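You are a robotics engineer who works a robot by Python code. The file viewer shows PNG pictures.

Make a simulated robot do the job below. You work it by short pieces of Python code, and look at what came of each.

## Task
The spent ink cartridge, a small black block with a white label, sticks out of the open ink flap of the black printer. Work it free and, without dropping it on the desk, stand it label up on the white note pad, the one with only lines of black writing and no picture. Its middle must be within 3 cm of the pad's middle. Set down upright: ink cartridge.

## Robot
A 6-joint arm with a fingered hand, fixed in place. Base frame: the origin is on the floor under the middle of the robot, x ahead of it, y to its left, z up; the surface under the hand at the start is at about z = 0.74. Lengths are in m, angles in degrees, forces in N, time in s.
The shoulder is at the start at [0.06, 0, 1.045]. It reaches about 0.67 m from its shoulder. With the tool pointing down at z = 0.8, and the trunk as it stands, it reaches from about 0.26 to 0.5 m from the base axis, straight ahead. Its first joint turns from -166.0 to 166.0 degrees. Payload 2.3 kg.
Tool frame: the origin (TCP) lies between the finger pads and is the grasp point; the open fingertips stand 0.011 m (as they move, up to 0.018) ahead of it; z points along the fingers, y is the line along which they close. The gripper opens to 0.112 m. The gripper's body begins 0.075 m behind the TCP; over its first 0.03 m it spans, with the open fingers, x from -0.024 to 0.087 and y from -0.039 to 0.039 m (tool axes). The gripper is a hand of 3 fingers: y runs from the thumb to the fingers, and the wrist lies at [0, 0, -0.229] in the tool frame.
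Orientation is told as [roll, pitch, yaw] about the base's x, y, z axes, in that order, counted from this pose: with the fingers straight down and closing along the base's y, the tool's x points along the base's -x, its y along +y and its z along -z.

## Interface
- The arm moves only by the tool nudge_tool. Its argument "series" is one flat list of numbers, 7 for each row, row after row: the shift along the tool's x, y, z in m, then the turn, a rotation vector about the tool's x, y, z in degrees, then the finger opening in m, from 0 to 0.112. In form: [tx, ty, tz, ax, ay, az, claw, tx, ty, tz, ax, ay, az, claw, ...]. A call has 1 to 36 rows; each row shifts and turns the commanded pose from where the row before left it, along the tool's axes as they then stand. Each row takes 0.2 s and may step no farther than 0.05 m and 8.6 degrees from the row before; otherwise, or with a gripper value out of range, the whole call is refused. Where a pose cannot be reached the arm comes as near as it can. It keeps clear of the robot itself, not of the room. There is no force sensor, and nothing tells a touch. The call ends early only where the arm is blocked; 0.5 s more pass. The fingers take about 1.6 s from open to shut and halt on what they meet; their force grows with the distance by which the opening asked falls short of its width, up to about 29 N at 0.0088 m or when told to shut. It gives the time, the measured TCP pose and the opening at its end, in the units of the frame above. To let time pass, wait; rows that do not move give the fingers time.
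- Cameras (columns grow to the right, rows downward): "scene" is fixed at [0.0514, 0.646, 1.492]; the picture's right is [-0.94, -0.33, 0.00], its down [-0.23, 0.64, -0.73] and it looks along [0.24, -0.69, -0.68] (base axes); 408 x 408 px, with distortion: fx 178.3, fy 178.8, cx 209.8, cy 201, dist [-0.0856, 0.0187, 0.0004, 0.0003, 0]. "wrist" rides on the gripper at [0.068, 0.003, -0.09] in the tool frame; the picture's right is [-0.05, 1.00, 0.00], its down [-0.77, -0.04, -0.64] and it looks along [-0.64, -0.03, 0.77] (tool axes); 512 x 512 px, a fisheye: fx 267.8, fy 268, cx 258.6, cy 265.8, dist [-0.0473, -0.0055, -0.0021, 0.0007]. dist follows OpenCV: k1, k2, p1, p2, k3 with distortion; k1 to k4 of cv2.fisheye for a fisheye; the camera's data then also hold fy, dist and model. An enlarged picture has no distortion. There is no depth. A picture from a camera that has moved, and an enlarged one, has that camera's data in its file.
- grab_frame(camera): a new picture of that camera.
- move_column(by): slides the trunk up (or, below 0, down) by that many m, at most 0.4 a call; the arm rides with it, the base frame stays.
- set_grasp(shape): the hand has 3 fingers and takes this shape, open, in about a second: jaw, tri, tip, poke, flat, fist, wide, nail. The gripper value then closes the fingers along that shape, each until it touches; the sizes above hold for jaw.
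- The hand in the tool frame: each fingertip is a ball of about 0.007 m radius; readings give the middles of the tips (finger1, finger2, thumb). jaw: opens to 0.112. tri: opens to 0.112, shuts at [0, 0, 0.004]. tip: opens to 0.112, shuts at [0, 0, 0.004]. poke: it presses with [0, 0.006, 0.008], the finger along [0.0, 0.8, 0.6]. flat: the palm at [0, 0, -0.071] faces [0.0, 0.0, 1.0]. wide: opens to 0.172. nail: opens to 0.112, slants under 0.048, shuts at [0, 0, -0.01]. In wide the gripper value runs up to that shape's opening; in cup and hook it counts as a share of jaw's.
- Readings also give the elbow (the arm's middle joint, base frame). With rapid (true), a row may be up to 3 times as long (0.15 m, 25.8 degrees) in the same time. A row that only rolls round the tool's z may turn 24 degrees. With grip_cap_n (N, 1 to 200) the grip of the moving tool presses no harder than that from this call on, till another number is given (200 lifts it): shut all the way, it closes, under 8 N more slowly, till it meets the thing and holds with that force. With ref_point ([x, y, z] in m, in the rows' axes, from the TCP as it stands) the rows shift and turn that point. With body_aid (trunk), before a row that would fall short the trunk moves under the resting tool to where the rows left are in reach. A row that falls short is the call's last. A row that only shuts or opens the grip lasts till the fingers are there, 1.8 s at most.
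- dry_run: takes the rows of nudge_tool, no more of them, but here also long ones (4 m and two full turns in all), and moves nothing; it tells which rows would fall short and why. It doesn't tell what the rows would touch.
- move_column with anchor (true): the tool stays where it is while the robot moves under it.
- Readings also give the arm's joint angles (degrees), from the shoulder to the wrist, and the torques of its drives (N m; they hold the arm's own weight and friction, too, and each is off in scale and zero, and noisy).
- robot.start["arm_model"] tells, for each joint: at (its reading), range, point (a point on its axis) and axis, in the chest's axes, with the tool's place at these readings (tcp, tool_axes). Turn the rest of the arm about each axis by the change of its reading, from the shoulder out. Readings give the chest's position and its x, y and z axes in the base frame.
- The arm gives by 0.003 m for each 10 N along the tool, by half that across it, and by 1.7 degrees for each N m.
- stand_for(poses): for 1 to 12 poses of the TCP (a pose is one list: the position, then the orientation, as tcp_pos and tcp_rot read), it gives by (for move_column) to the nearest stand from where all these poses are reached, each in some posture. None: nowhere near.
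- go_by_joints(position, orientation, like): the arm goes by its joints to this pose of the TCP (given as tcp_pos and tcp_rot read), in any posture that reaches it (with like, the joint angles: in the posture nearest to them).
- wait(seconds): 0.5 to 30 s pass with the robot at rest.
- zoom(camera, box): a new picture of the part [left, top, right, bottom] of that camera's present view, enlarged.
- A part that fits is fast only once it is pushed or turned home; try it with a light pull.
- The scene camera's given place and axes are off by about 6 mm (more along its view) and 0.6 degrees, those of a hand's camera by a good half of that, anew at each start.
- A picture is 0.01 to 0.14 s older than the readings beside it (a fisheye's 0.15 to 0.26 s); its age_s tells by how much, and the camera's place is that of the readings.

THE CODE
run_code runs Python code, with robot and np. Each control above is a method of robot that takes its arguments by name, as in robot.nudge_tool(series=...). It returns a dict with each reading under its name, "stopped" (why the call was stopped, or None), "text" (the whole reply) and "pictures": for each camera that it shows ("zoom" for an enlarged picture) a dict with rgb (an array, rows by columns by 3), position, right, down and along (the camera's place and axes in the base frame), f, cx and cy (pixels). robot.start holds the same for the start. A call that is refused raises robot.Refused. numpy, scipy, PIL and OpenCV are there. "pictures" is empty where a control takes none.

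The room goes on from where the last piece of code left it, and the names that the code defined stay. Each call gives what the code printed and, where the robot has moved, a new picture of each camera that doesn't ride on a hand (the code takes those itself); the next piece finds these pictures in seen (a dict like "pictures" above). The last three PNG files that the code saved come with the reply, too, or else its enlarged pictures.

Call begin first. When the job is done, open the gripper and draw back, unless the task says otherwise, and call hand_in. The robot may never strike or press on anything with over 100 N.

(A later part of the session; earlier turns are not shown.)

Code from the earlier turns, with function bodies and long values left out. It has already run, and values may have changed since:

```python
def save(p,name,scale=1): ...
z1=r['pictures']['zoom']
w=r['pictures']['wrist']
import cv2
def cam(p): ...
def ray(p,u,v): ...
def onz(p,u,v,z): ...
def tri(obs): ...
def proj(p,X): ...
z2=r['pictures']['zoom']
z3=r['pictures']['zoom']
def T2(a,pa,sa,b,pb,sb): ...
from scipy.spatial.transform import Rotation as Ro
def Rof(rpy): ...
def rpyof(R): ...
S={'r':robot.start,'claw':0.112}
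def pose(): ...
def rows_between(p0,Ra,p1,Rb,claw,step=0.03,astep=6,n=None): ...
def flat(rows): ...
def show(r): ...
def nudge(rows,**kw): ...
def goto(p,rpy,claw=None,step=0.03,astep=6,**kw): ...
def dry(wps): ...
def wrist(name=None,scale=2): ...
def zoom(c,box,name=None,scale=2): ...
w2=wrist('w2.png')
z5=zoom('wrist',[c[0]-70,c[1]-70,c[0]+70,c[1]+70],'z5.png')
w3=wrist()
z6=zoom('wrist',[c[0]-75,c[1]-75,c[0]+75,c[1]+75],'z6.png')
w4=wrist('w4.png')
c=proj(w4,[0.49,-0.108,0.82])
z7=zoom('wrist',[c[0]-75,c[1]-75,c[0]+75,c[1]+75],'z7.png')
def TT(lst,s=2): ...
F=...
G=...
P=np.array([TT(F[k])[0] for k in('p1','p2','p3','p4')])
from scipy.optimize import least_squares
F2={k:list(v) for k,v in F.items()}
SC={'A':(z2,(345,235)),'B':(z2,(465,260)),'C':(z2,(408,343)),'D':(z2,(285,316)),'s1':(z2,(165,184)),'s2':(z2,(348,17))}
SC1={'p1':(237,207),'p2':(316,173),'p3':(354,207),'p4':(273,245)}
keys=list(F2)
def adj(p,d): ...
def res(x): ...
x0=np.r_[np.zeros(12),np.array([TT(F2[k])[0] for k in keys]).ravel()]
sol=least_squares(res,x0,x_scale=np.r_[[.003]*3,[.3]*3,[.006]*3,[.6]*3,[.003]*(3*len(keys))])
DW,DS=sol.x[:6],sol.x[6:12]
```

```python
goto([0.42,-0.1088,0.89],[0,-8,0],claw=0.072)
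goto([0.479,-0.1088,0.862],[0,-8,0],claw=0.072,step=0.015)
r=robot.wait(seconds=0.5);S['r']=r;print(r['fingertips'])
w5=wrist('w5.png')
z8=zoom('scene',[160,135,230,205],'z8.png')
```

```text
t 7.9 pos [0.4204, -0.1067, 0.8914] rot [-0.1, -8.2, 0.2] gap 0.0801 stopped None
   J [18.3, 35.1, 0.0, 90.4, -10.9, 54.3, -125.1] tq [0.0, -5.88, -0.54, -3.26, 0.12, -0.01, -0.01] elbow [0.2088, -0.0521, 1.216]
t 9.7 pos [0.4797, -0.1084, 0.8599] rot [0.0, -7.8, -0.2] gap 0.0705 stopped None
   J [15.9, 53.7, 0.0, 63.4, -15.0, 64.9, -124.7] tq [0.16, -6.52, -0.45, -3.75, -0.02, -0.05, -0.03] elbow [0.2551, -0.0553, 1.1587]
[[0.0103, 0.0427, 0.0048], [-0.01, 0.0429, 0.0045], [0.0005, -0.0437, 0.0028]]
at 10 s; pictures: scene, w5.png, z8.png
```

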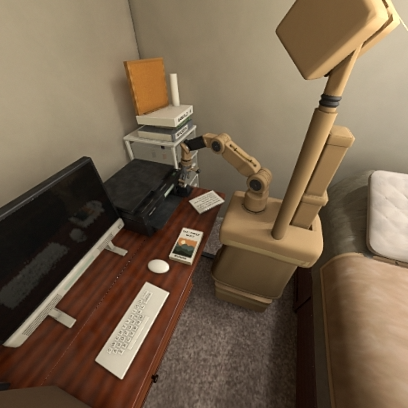

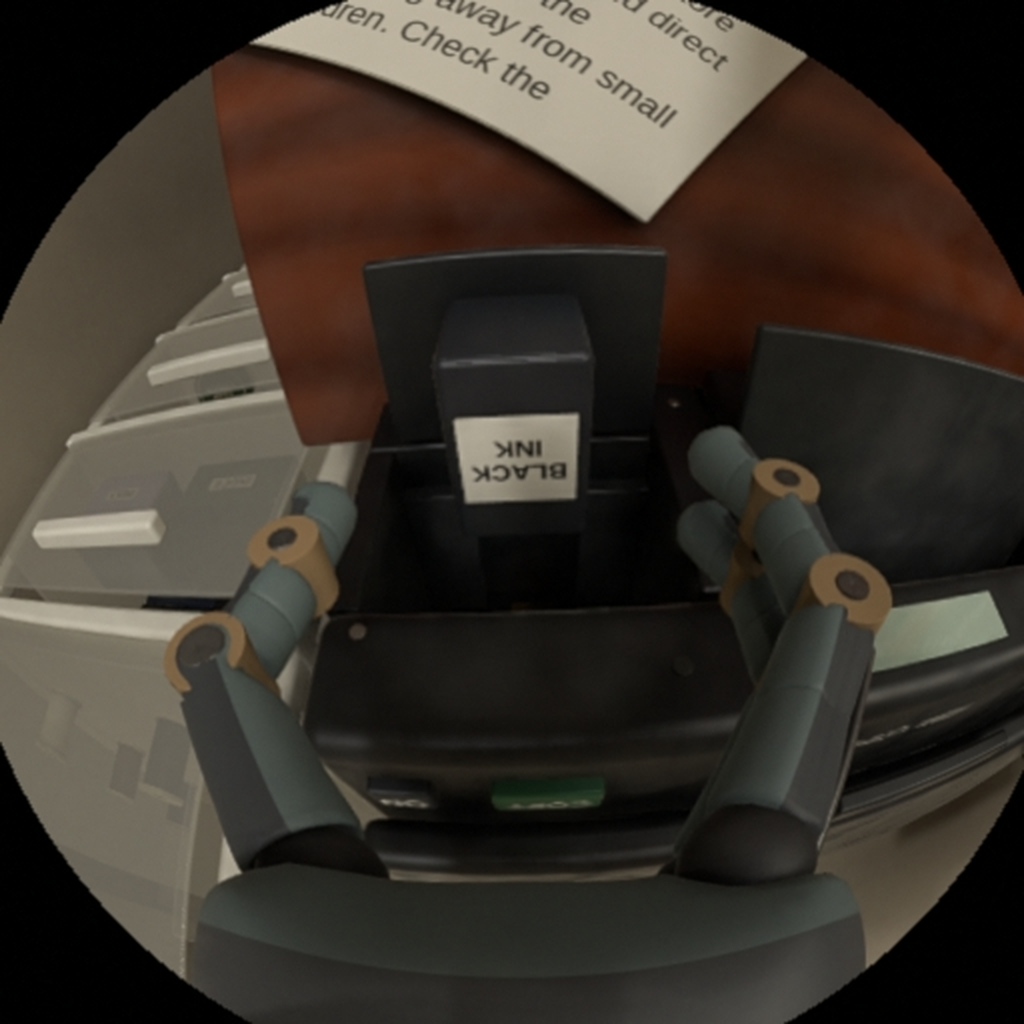

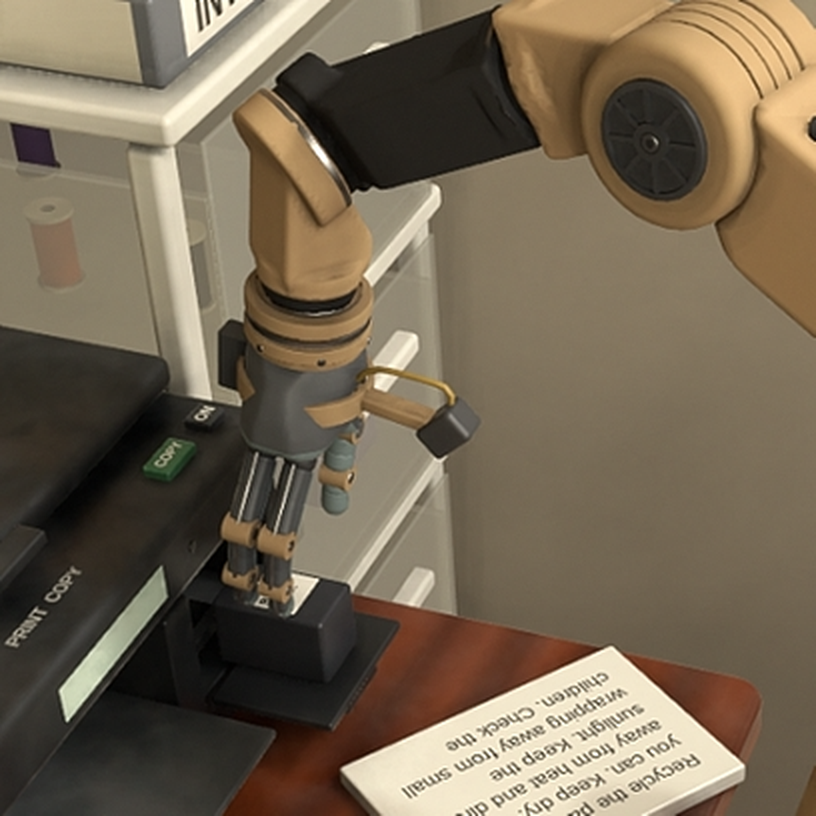

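```python
w5a=adj(w5,DW)
for uv in [(455,418),(579,414),(576,498),(466,502)]: print(onz(w5a,uv[0]/2-.25,uv[1]/2-.25,0.825))
p,R=pose()
for t in S['r']['fingertips']: print(p+R@np.array(t),proj(w5a,p+R@np.array(t))*2)
goto([0.486,-0.1088,0.812],[0,-8,0],claw=0.072,step=0.008)
r=robot.wait(seconds=0.5);S['r']=r;show(r)
w6=wrist('w6.png')
z9=zoom('scene',[165,160,210,205],'z9.png')
```

```text
[ 0.482 -0.125  0.825]
[ 0.4823 -0.093   0.825 ]
[ 0.5121 -0.0931  0.825 ]
[ 0.5121 -0.1255  0.825 ]
[ 0.4702 -0.0658  0.8537] [719.159  443.4117]
[ 0.4903 -0.0656  0.8568] [705.8565 520.5524]
[ 0.4793 -0.1522  0.8571] [320.7452 500.1835]
t 11.9 pos [0.4865, -0.1098, 0.8122] rot [0.0, -7.8, -0.2] gap 0.0705 stopped None
   J [15.6, 61.6, 0.0, 60.8, -12.9, 58.5, -122.7] tq [0.42, -7.43, -0.38, -3.17, 0.05, -0.16, 0.05] elbow [0.2683, -0.0596, 1.1242]
t 12.4 pos [0.4865, -0.1098, 0.8124] rot [0.0, -7.8, -0.2] gap 0.0705 stopped None
   J [15.6, 61.6, 0.0, 60.8, -12.9, 58.5, -122.7] tq [0.51, -7.09, -0.37, -3.57, 0.03, -0.08, 0.01] elbow [0.2648, -0.0596, 1.1294]
at 12 s; pictures: scene, w6.png, z9.png
```

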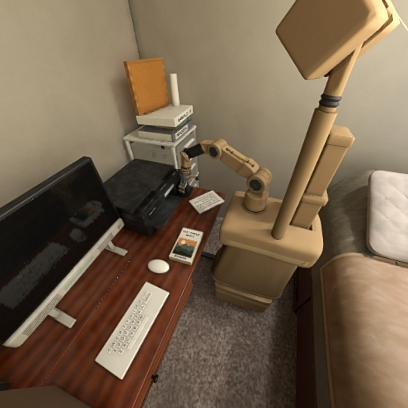

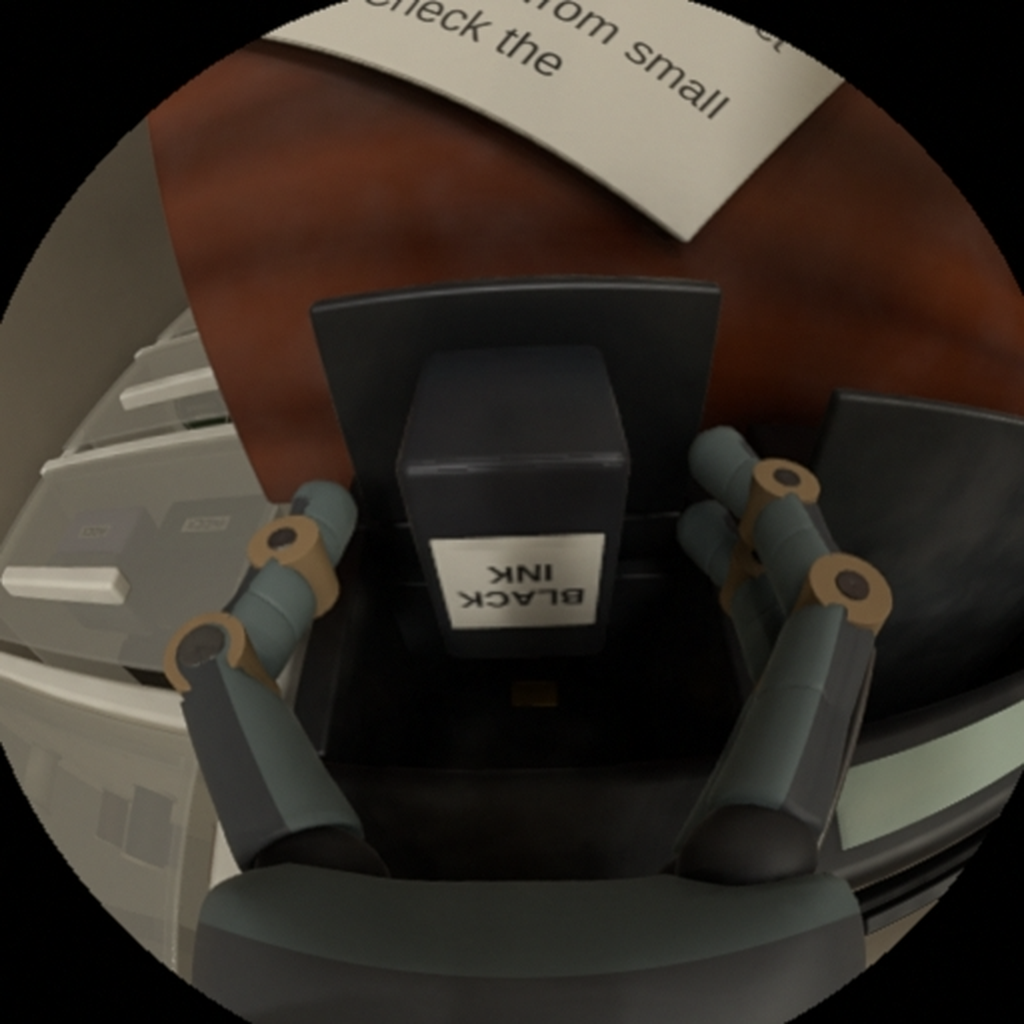

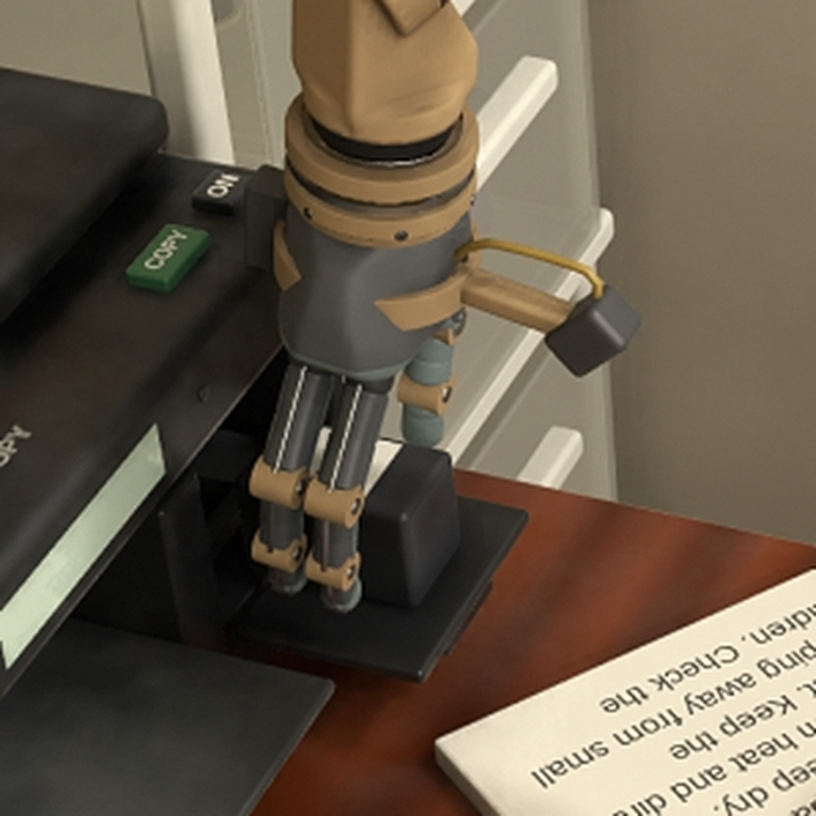

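```python
nudge([[0,0.0008,0,0,0,0,0.072]])
r=nudge([[0,0,0,0,0,0,0.05],[0,0,0,0,0,0,0.0],[0,0,0,0,0,0,0.0],[0,0,0,0,0,0,0.0]],grip_cap_n=18)
r=robot.wait(seconds=0.5);S['r']=r;show(r);print(r['fingertips'])
w7=wrist('w7.png')
z10=zoom('scene',[165,160,210,205],'z10.png')
```

```text
t 12.8 pos [0.4856, -0.109, 0.8131] rot [0.0, -7.8, -0.2] gap 0.0705 stopped None
   J [15.6, 61.5, 0.0, 61.0, -12.9, 58.4, -122.6] tq [0.46, -7.23, -0.44, -3.4, 0.02, -0.09, 0.03] elbow [0.2648, -0.0596, 1.1294]
t 15.2 pos [0.4856, -0.109, 0.813] rot [0.0, -7.8, -0.2] gap 0.0349 stopped None
   J [15.6, 61.5, 0.0, 61.0, -12.9, 58.4, -122.6] tq [0.44, -7.12, -0.49, -3.65, 0.03, -0.07, 0.01] elbow [0.2684, -0.0593, 1.1288]
t 15.7 pos [0.4856, -0.109, 0.813] rot [0.0, -7.8, -0.2] gap 0.035 stopped None
   J [15.6, 61.5, 0.0, 61.0, -12.9, 58.4, -122.6] tq [0.42, -7.1, -0.49, -3.66, 0.03, -0.08, 0.01] elbow [0.2684, -0.0593, 1.1288]
[[0.0103, 0.0229, 0.0038], [-0.0103, 0.0227, 0.0034], [0.0007, -0.026, 0.0033]]
at 16 s; pictures: scene, w7.png, z10.png
```

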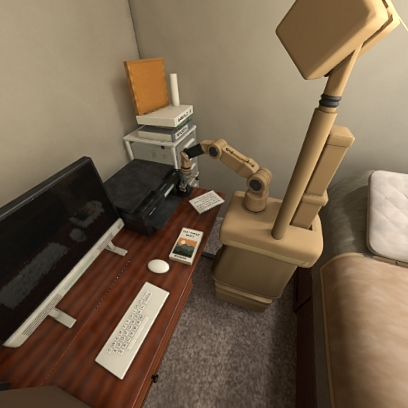

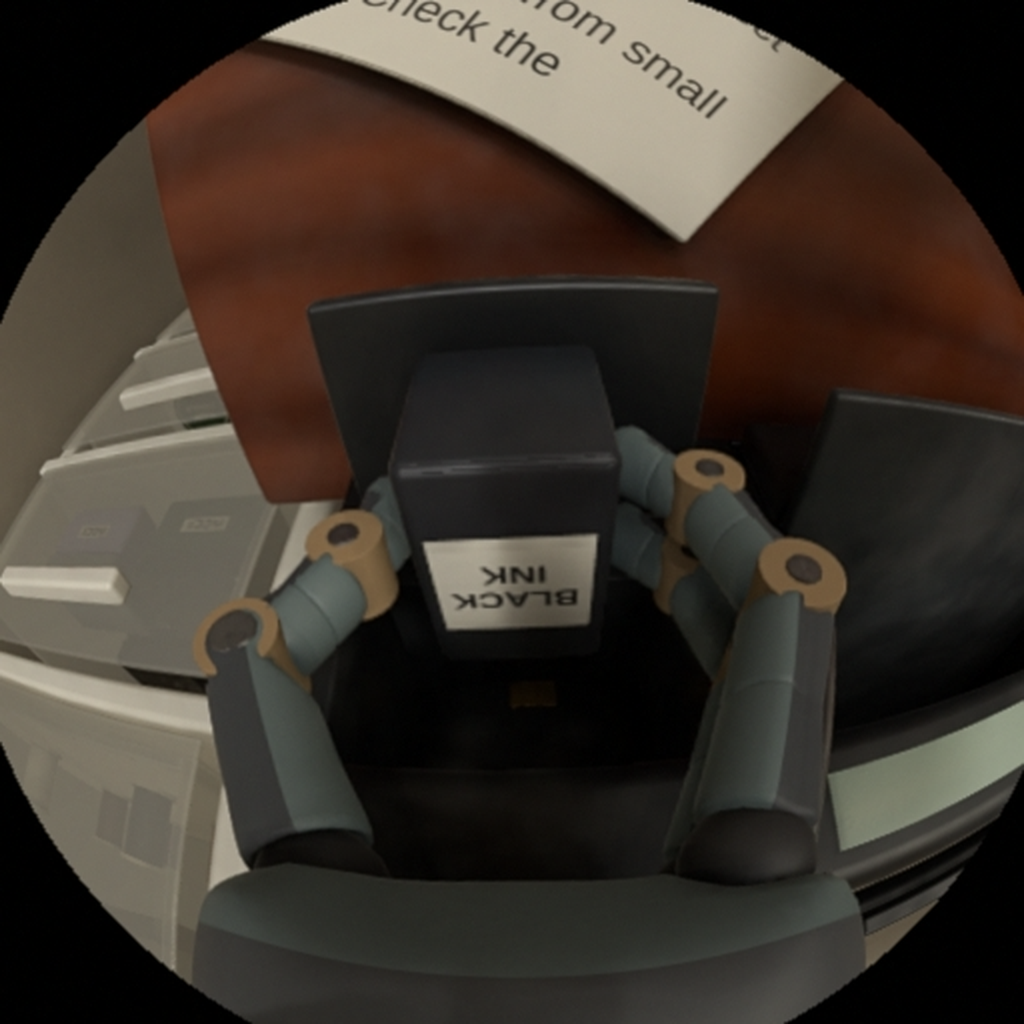

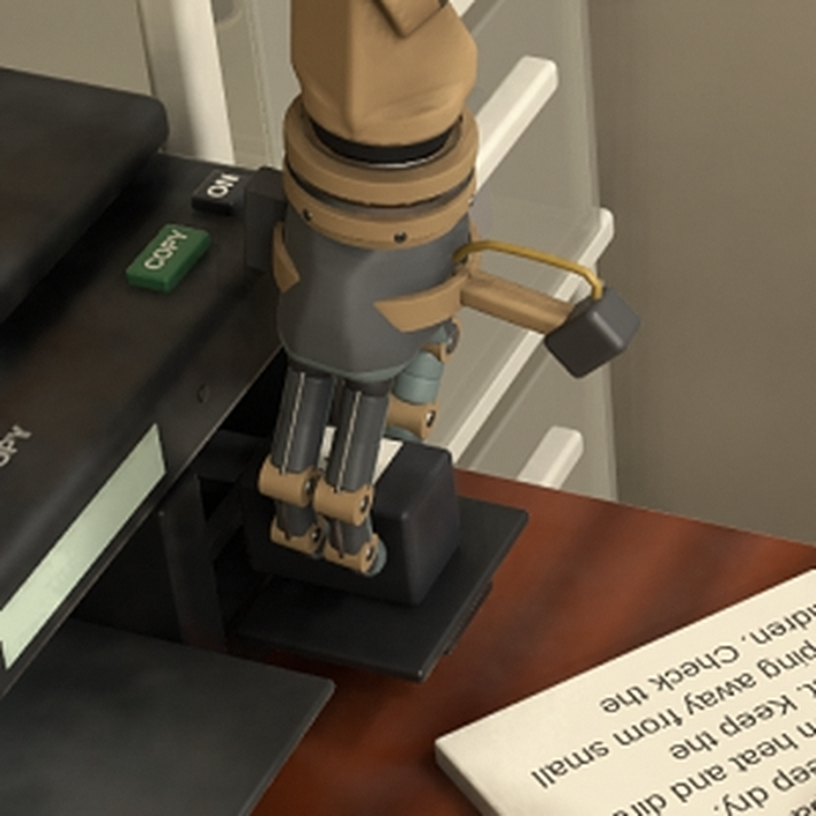

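```python
def shift(d,n,claw=None):
    p,R=pose();c=S['claw'] if claw is None else claw
    return nudge([list(R.T@(np.array(d,float)/n))+[0,0,0,c]]*n)
def label(p):
    g=p['rgb'].astype(float).mean(2);m=(g>120).astype(np.uint8);m[:235]=0;m[350:]=0;m[:,:200]=0;m[:,312:]=0
    n,l,st,ce=cv2.connectedComponentsWithStats(m);i=1+np.argmax(st[1:,4]);return st[i],ce[i]
print(label(w7))
p_grasp,R_grasp=pose()
shift([-0.008,0,0.0005],4)
r=robot.wait(seconds=0.5);S['r']=r;show(r);print(r['fingertips'])
w8=wrist('w8.png');print(label(w8))
z11=zoom('scene',[165,160,210,205],'z11.png')
```

```text
(array([ 212,  270,   45,   44, 1278], dtype=int32), array([233.2144, 288.2387]))
t 17.0 pos [0.4783, -0.1083, 0.8121] rot [0.0, -7.8, -0.2] gap 0.035 stopped None
   J [15.8, 59.1, 0.0, 66.1, -11.7, 55.1, -122.0] tq [0.36, -7.13, -0.4, -3.22, 0.09, -0.11, 0.05] elbow [0.2632, -0.0577, 1.1362]
t 17.5 pos [0.4785, -0.1085, 0.8121] rot [0.0, -7.8, -0.2] gap 0.035 stopped None
   J [15.8, 59.2, 0.0, 65.9, -11.8, 55.3, -122.1] tq [0.5, -6.83, -0.54, -3.47, -0.01, -0.07, 0.0] elbow [0.265, -0.0578, 1.1357]
[[0.0103, 0.0229, 0.0038], [-0.0103, 0.0227, 0.0034], [0.0007, -0.026, 0.0033]]
(array([ 212,  270,   46,   44, 1340], dtype=int32), array([233.7672, 288.759 ]))
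at 17 s; pictures: scene, w8.png, z11.png
```

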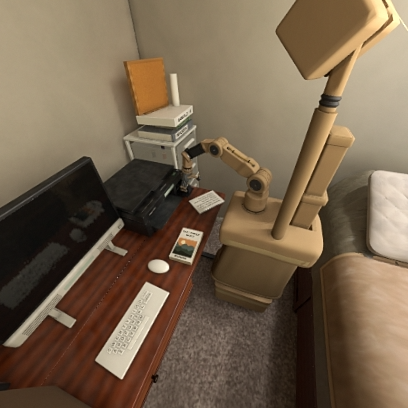

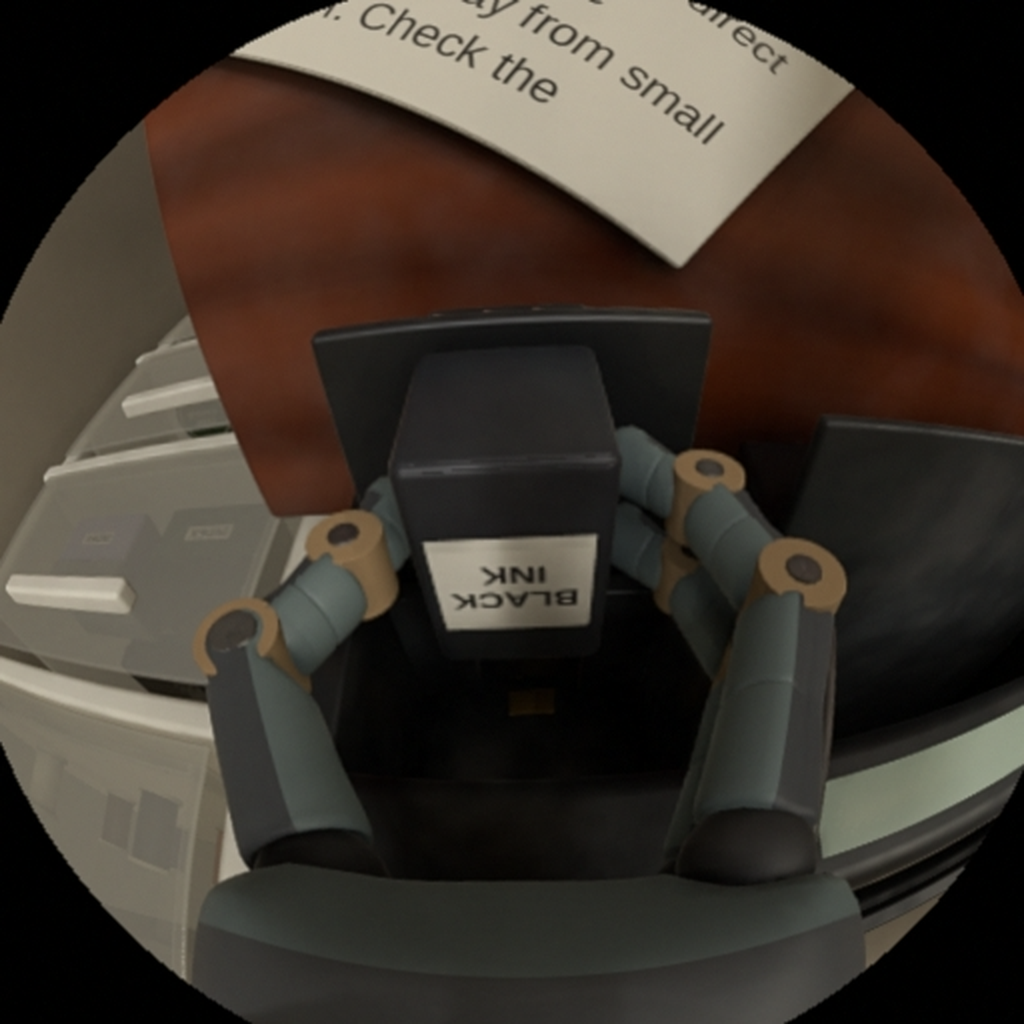

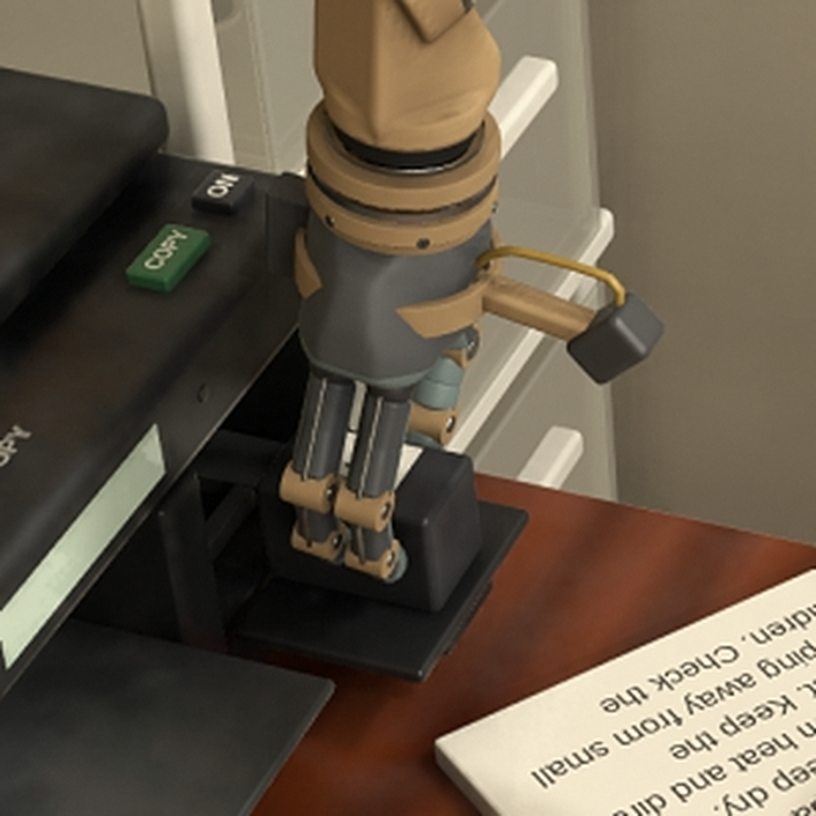

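```python
shift([-0.012,0,0.003],4)
shift([-0.020,0,0.015],5)
r=robot.wait(seconds=0.5);S['r']=r;show(r);print(r['fingertips'])
w9=wrist('w9.png')
z12=zoom('scene',[165,160,210,205],'z12.png')
```

```text
t 18.7 pos [0.4658, -0.1084, 0.8154] rot [0.0, -7.8, -0.2] gap 0.035 stopped None
   J [16.3, 55.6, 0.0, 72.7, -10.4, 51.5, -121.7] tq [0.1, -7.28, -0.51, -3.3, 0.08, -0.14, 0.05] elbow [0.2574, -0.0564, 1.151]
t 20.1 pos [0.4462, -0.1086, 0.8316] rot [0.0, -7.8, -0.2] gap 0.035 stopped None
   J [17.1, 48.6, 0.0, 82.5, -9.1, 48.1, -122.0] tq [0.13, -6.15, -0.41, -3.8, -0.08, -0.03, 0.07] elbow [0.2436, -0.055, 1.1735]
t 20.6 pos [0.4463, -0.1086, 0.8316] rot [0.0, -7.8, -0.2] gap 0.035 stopped None
   J [17.1, 48.7, 0.0, 82.4, -9.2, 48.2, -122.0] tq [0.54, -6.4, -0.57, -3.5, 0.02, -0.07, 0.02] elbow [0.2454, -0.056, 1.1733]
[[0.0103, 0.0229, 0.0038], [-0.0103, 0.0227, 0.0034], [0.0007, -0.026, 0.0033]]
at 21 s; pictures: scene, w9.png, z12.png
```

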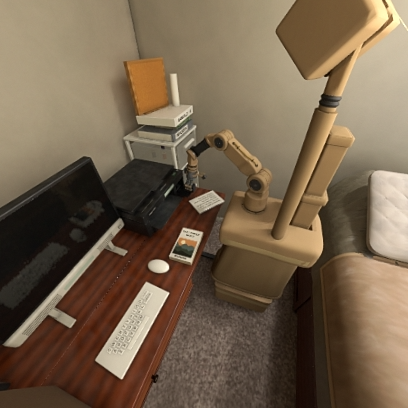

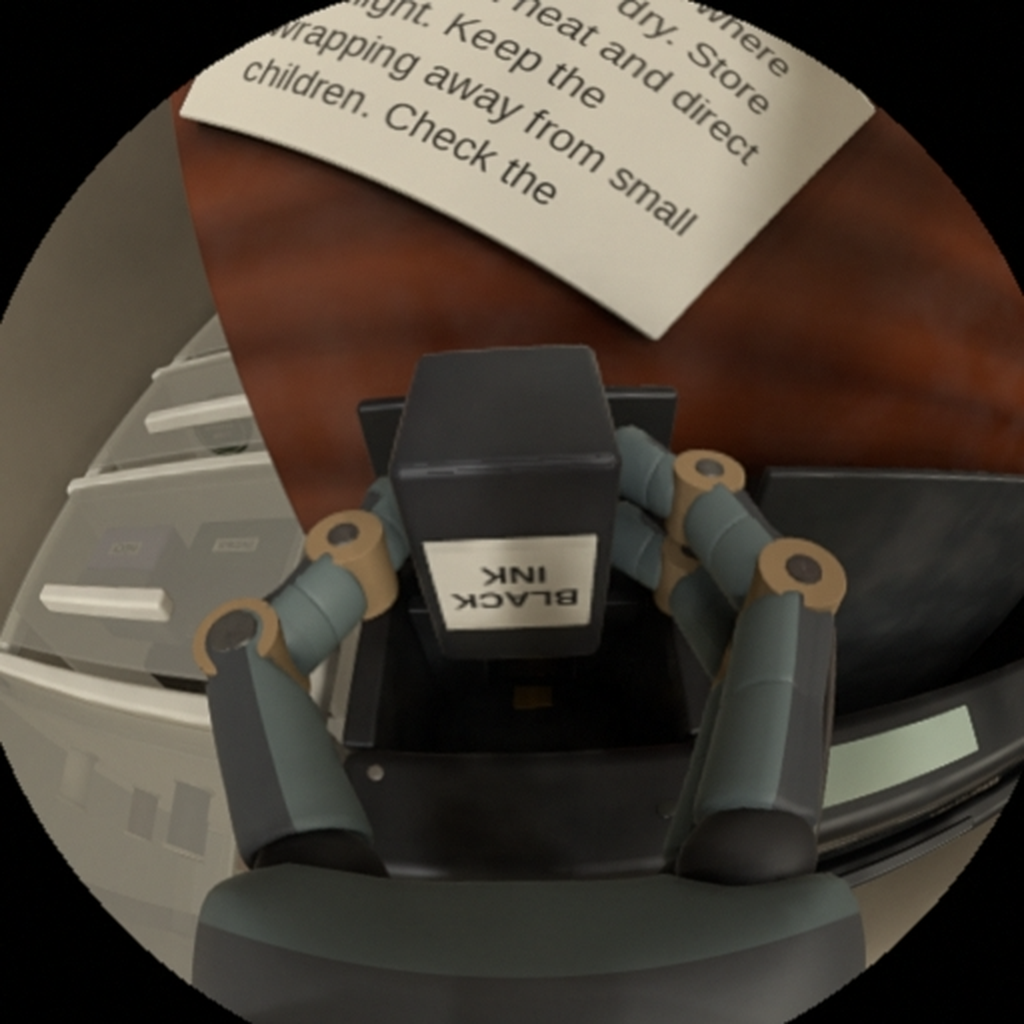

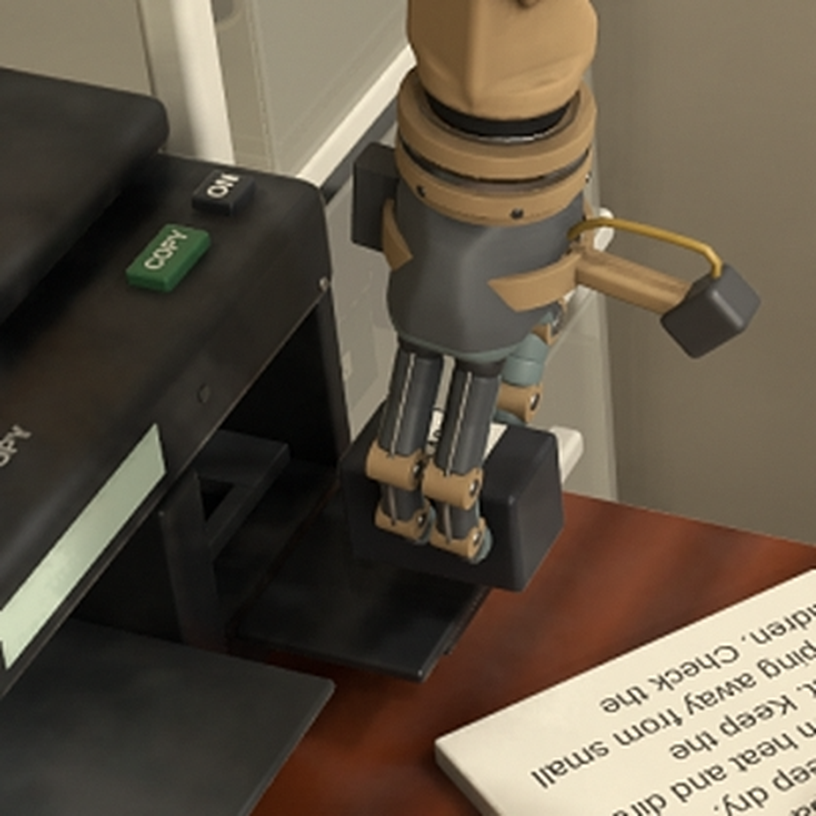

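```python
dry([([0.333,-0.098,0.83],[0,-7.8,-0.2]),([0.333,-0.098,0.778],[0,-7.8,-0.2])])
p,R=pose()
shift(np.array([0.333,-0.098,0.83])-p,10)
p,R=pose()
shift(np.array([0.333,-0.098,0.798])-p,5)
r=robot.wait(seconds=0.5);S['r']=r;show(r);print(r['fingertips'])
w10=wrist('w10.png')
z13=zoom('scene',[183,175,228,220],'z13.png')
```

```text
every row is in reach
fingertips at the last pose, as now bent (base frame): [[0.323, -0.076, 0.771], [0.343, -0.076, 0.774], [0.333, -0.125, 0.774]]
t 23.0 pos [0.3301, -0.0991, 0.8291] rot [0.0, -8.2, 0.2] gap 0.0349 stopped None
   J [22.6, 29.0, 0.0, 124.4, 3.9, 22.2, -127.3] tq [0.26, -4.03, -0.5, -2.91, -0.06, 0.0, 0.06] elbow [0.1874, -0.0524, 1.227]
t 24.4 pos [0.3333, -0.0971, 0.7977] rot [0.0, -8.1, 0.2] gap 0.0349 stopped None
   J [22.2, 36.3, 0.0, 123.2, 9.5, 15.4, -129.2] tq [0.75, -4.56, -0.39, -2.62, 0.09, -0.12, -0.03] elbow [0.207, -0.0591, 1.2127]
t 24.9 pos [0.3334, -0.0971, 0.7978] rot [0.0, -8.1, 0.2] gap 0.0349 stopped None
   J [22.2, 36.3, 0.0, 123.2, 9.5, 15.4, -129.2] tq [0.44, -4.87, -0.47, -2.2, -0.01, -0.1, 0.02] elbow [0.207, -0.0591, 1.2127]
[[0.0103, 0.0229, 0.0038], [-0.0103, 0.0227, 0.0034], [0.0007, -0.026, 0.0033]]
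at 25 s; pictures: scene, w10.png, z13.png
```

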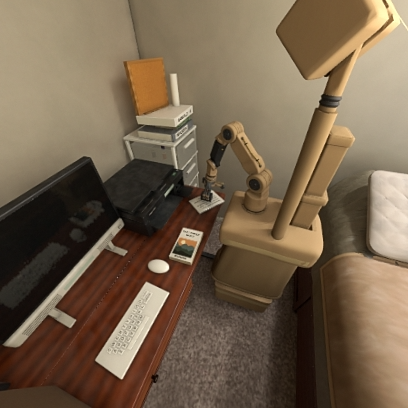

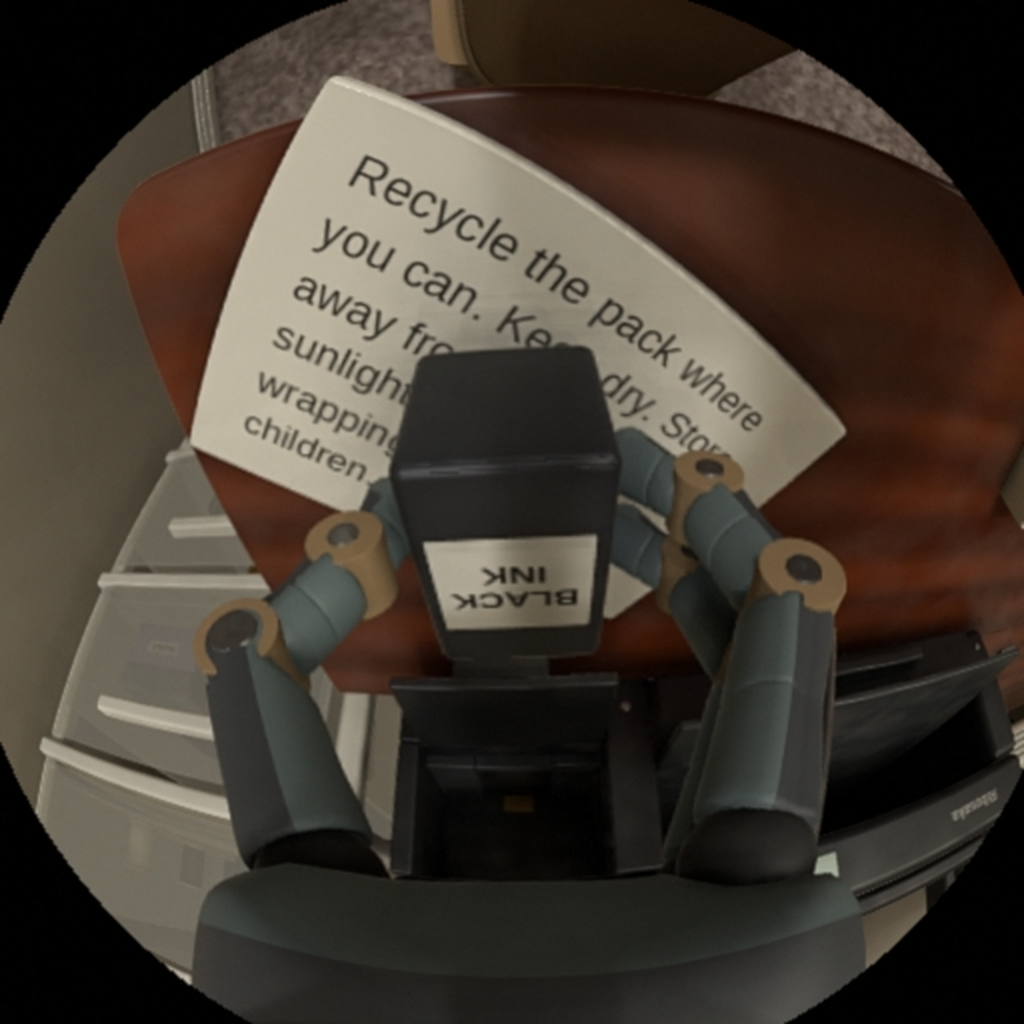

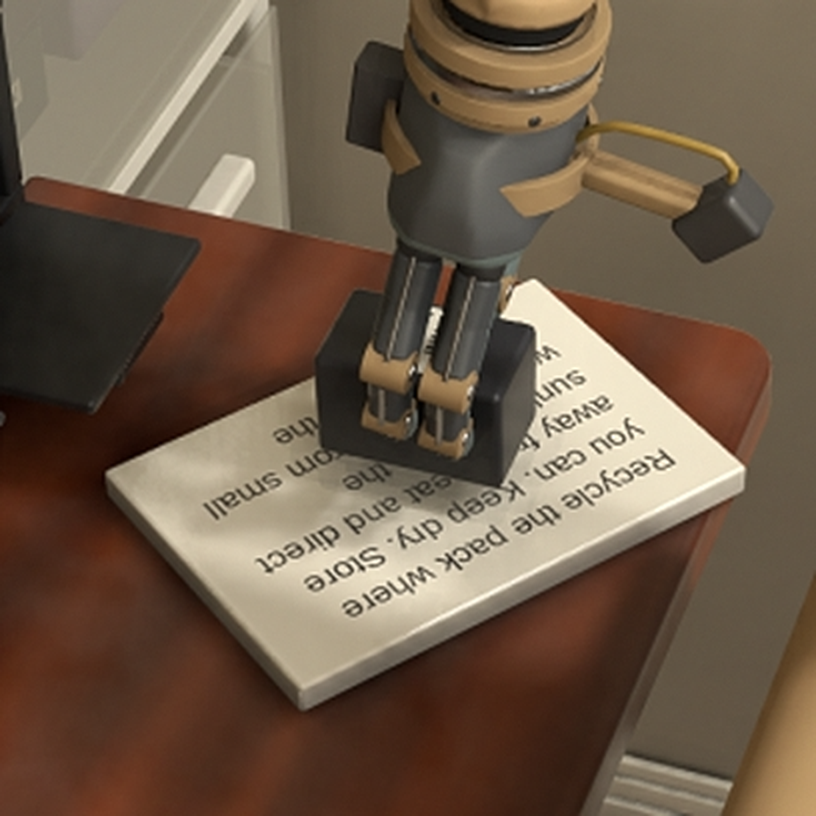

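```python
def ortho(p,z,xs,ys):
    X,Y=np.meshgrid(xs,ys,indexing='ij');D=np.stack([X,Y,np.full_like(X,z)],-1)-p['position']
    a,b,c=D@p['right'],D@p['down'],D@p['along'];rr=np.hypot(a,b);th=np.arctan2(rr,c);k=p['dist']
    td=th*(1+k[0]*th**2+k[1]*th**4+k[2]*th**6+k[3]*th**8)
    return cv2.remap(p['rgb'].astype(np.float32).mean(2),(p['cx']+p['f']*td*a/rr).astype(np.float32),(p['cy']+p['fy']*td*b/rr).astype(np.float32),cv2.INTER_LINEAR)
xs=np.arange(0.275,0.345,0.0005);ys=np.arange(-0.16,-0.04,0.0005)
V={n:adj(p,DW) for n,p in dict(w2=w2,w3=w3,w4=w4,w10=w10).items()}
for a,b in [('w2','w3'),('w2','w4'),('w3','w4'),('w2','w10'),('w3','w10'),('w4','w10')]:
    sc=[]
    for z in np.arange(0.742,0.762,0.0005):
        A=ortho(V[a],z,xs,ys);B=ortho(V[b],z,xs,ys);m=cv2.erode(((A>80)&(B>60)).astype(np.uint8),np.ones((1,1)))>0
        m&=(xs[:,None]<0.33)
        hp=lambda I:cv2.GaussianBlur(I,(0,0),1.5)-cv2.GaussianBlur(I,(0,0),6)
        sc.append((np.corrcoef(hp(A)[m],hp(B)[m])[0,1],z))
    print(a,b,max(sc))
for k,uv in dict(p2=(191,443),p3=(334,80),p4=(846,431)).items(): print(k,*TT([(adj(p,DW),q) for p,q in F[k]+[(w10,uv)]]))
```

```text
w2 w3 (np.float64(0.7349769328742026), np.float64(0.7544999999999986))
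w2 w4 (np.float64(0.7339493480285165), np.float64(0.750999999999999))
w3 w4 (np.float64(0.8926945018336403), np.float64(0.7539999999999987))
w2 w10 (np.float64(0.4641923149903526), np.float64(0.7549999999999986))
w3 w10 (np.float64(0.4369098588321697), np.float64(0.7559999999999985))
w4 w10 (np.float64(0.5145467029226818), np.float64(0.751499999999999))
p2 [ 0.3426 -0.2071  0.751 ] [0.0002, 0.0014, 0.0003, 0.0013]
p3 [ 0.2423 -0.134   0.7503] [0.0003, 0.0016, 0.0002, 0.0018]
p4 [0.347  0.0107 0.7508] [0.0005, 0.001, 0.0009, 0.0007]
at 25 s; pictures: none, as the robot has not moved
```

```python
def tq(n=4):
    T=[]
    for i in range(n):
        r=robot.wait(seconds=0.5);T.append(r['joint torques'])
    S['r']=r;print('   mean tq',np.mean(T,0),r['tcp_pos'],r['tcp_rot']);return np.mean(T,0)
shift([0,-0.0005,-0.009],4);tq(2)
for i in range(3):
    shift([0,0,-0.002],2);tq(2)
w11=wrist('w11.png')
z14=zoom('scene',[193,187,219,213],'z14.png')
```

```text
t 26.0 pos [0.3333, -0.0985, 0.7893] rot [0.0, -8.1, 0.2] gap 0.0349 stopped None
   J [22.1, 38.3, 0.0, 123.0, 11.9, 13.4, -130.5] tq [0.36, -5.32, -0.51, -1.88, 0.02, -0.12, 0.02] elbow [0.2138, -0.0616, 1.2055]
   mean tq [ 0.475 -4.91  -0.53  -2.225  0.02  -0.095  0.015] [0.3333, -0.0986, 0.7893] [0.0, -8.1, 0.2]
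t 27.7 pos [0.3352, -0.0982, 0.7871] rot [0.0, -8.1, 0.2] gap 0.0349 stopped None
   J [22.2, 38.8, 0.0, 122.8, 12.4, 13.1, -131.1] tq [0.74, -4.51, -0.56, -2.42, 0.05, -0.12, -0.01] elbow [0.2144, -0.0635, 1.2065]
   mean tq [ 0.415 -4.91  -0.435 -2.12   0.01  -0.075  0.02 ] [0.3351, -0.0982, 0.7871] [0.0, -8.1, 0.2]
t 29.2 pos [0.3339, -0.0994, 0.7851] rot [0.0, -8.1, 0.2] gap 0.0349 stopped None
   J [22.3, 39.2, 0.0, 122.7, 13.0, 12.7, -131.6] tq [0.48, -5.0, -0.56, -2.17, 0.0, -0.1, 0.0] elbow [0.2153, -0.0644, 1.205]
   mean tq [ 0.51  -4.98  -0.43  -2.215  0.02  -0.08   0.02 ] [0.3339, -0.0994, 0.7853] [0.0, -8.1, 0.2]
t 30.9 pos [0.3343, -0.0986, 0.7828] rot [0.0, -8.1, 0.2] gap 0.0349 stopped None
   J [22.2, 39.8, 0.0, 122.4, 13.4, 12.4, -131.6] tq [0.39, -4.8, -0.39, -1.86, 0.11, -0.16, -0.03] elbow [0.2152, -0.0647, 1.2027]
   mean tq [ 0.505 -4.965 -0.41  -2.14   0.005 -0.08   0.015] [0.3343, -0.0985, 0.7829] [0.0, -8.1, 0.2]
at 32 s; pictures: scene, w11.png, z14.png
```

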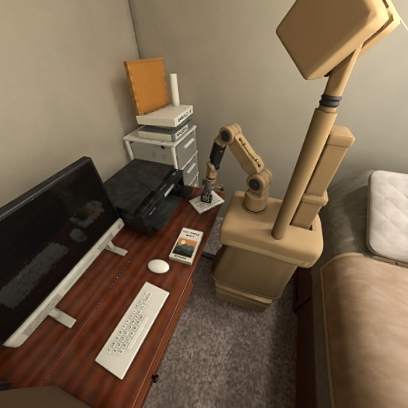

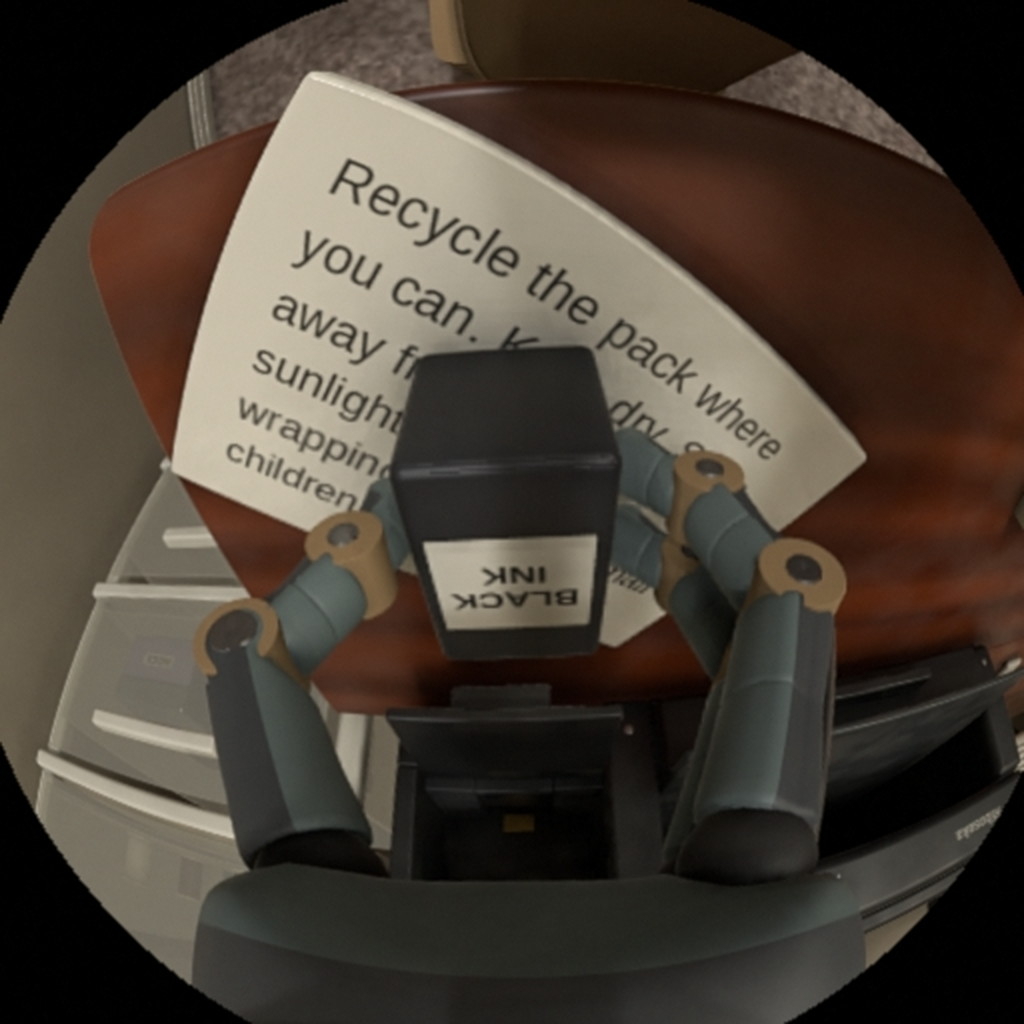

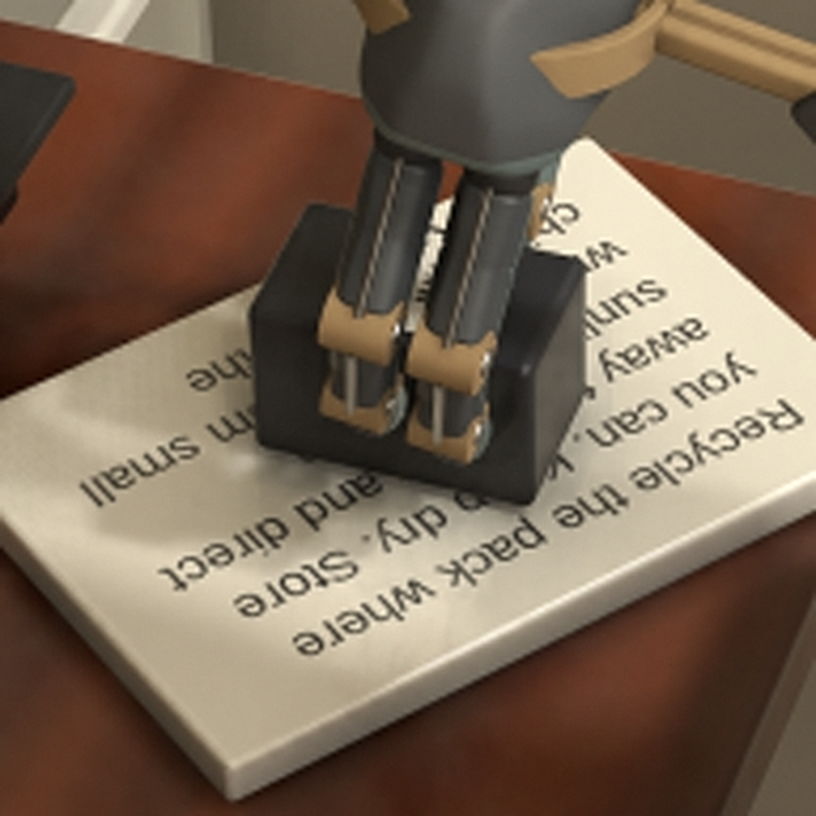

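```python
base=tq(3)
for i in range(4):
    shift([0,0,-0.001],1);t=tq(2)
    if t[1]-base[1]>0.4: print('contact');break
w12=wrist('w12.png')
z15=zoom('scene',[193,187,219,213],'z15.png')
```

```text
mean tq [ 0.4567 -4.97   -0.5067 -2.18    0.0067 -0.0767  0.0167] [0.3343, -0.0985, 0.7829] [0.0, -8.1, 0.2]
t 33.9 pos [0.3342, -0.0988, 0.7823] rot [0.0, -8.1, 0.2] gap 0.0349 stopped None
   J [22.2, 40.0, 0.0, 122.3, 13.8, 12.3, -132.0] tq [0.84, -4.86, -0.51, -1.88, 0.07, -0.02, -0.03] elbow [0.2166, -0.0657, 1.1999]
   mean tq [ 0.55  -4.515 -0.575 -1.925 -0.015 -0.08   0.01 ] [0.3342, -0.0988, 0.7823] [0.1, -8.1, 0.2]
contact
at 35 s; pictures: scene, w12.png, z15.png
```

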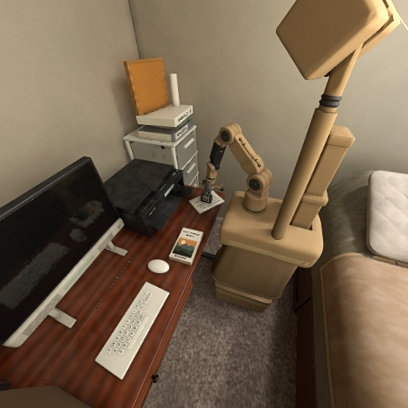

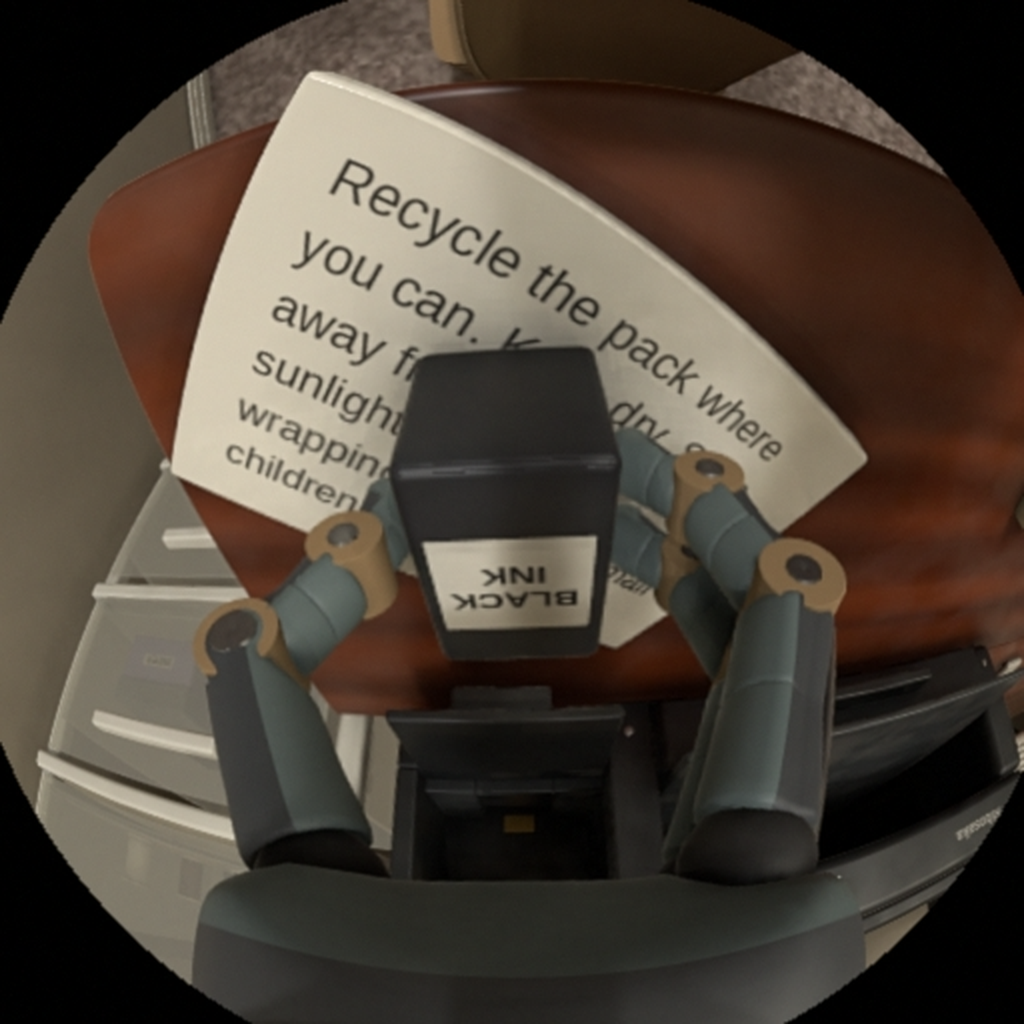

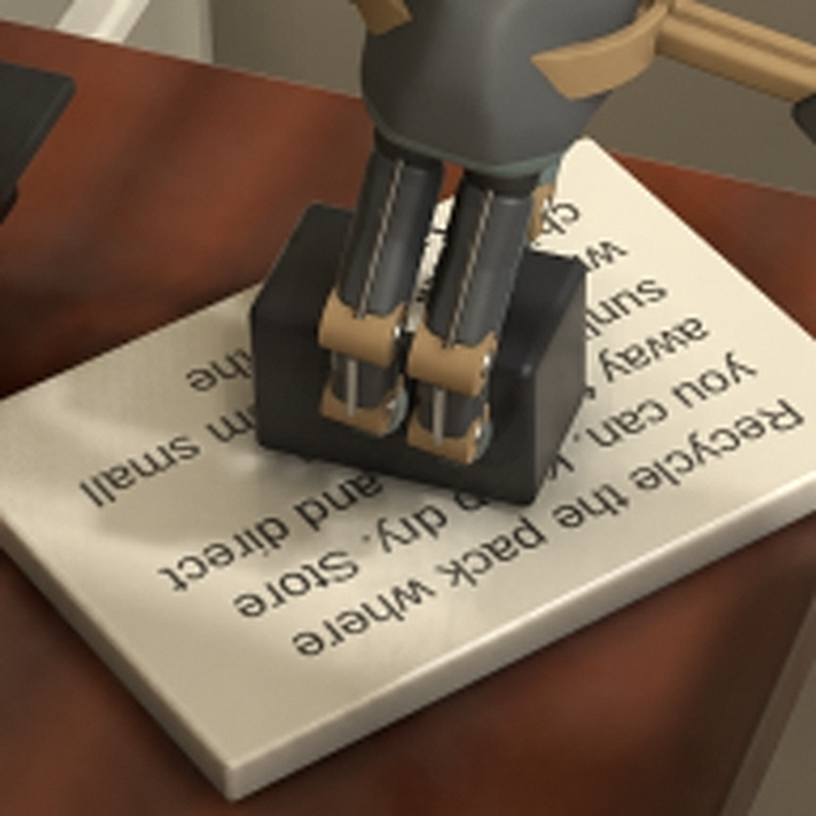

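```python
nudge([[0,0,0,0,0,0,c] for c in (0.034,0.038,0.043,0.05,0.06,0.075,0.08,0.08)])
r=robot.wait(seconds=0.5);S['r']=r;show(r);print(r['fingertips'])
w13=wrist('w13.png')
z16=zoom('scene',[193,187,219,213],'z16.png')
```

```text
t 38.4 pos [0.3358, -0.0987, 0.7815] rot [0.0, -8.1, 0.2] gap 0.0783 stopped None
   J [22.2, 40.0, 0.0, 122.4, 13.8, 12.2, -132.0] tq [0.53, -4.82, -0.49, -2.05, -0.04, -0.04, 0.02] elbow [0.2166, -0.0657, 1.1999]
t 38.9 pos [0.3358, -0.0987, 0.7815] rot [0.0, -8.1, 0.2] gap 0.0783 stopped None
   J [22.2, 40.0, 0.0, 122.4, 13.8, 12.2, -132.0] tq [0.49, -4.76, -0.53, -2.15, 0.0, -0.06, 0.0] elbow [0.2166, -0.0657, 1.1999]
[[0.0103, 0.046, 0.0048], [-0.0101, 0.0472, 0.0046], [0.0, -0.0474, 0.0039]]
at 39 s; pictures: scene, w13.png, z16.png
```

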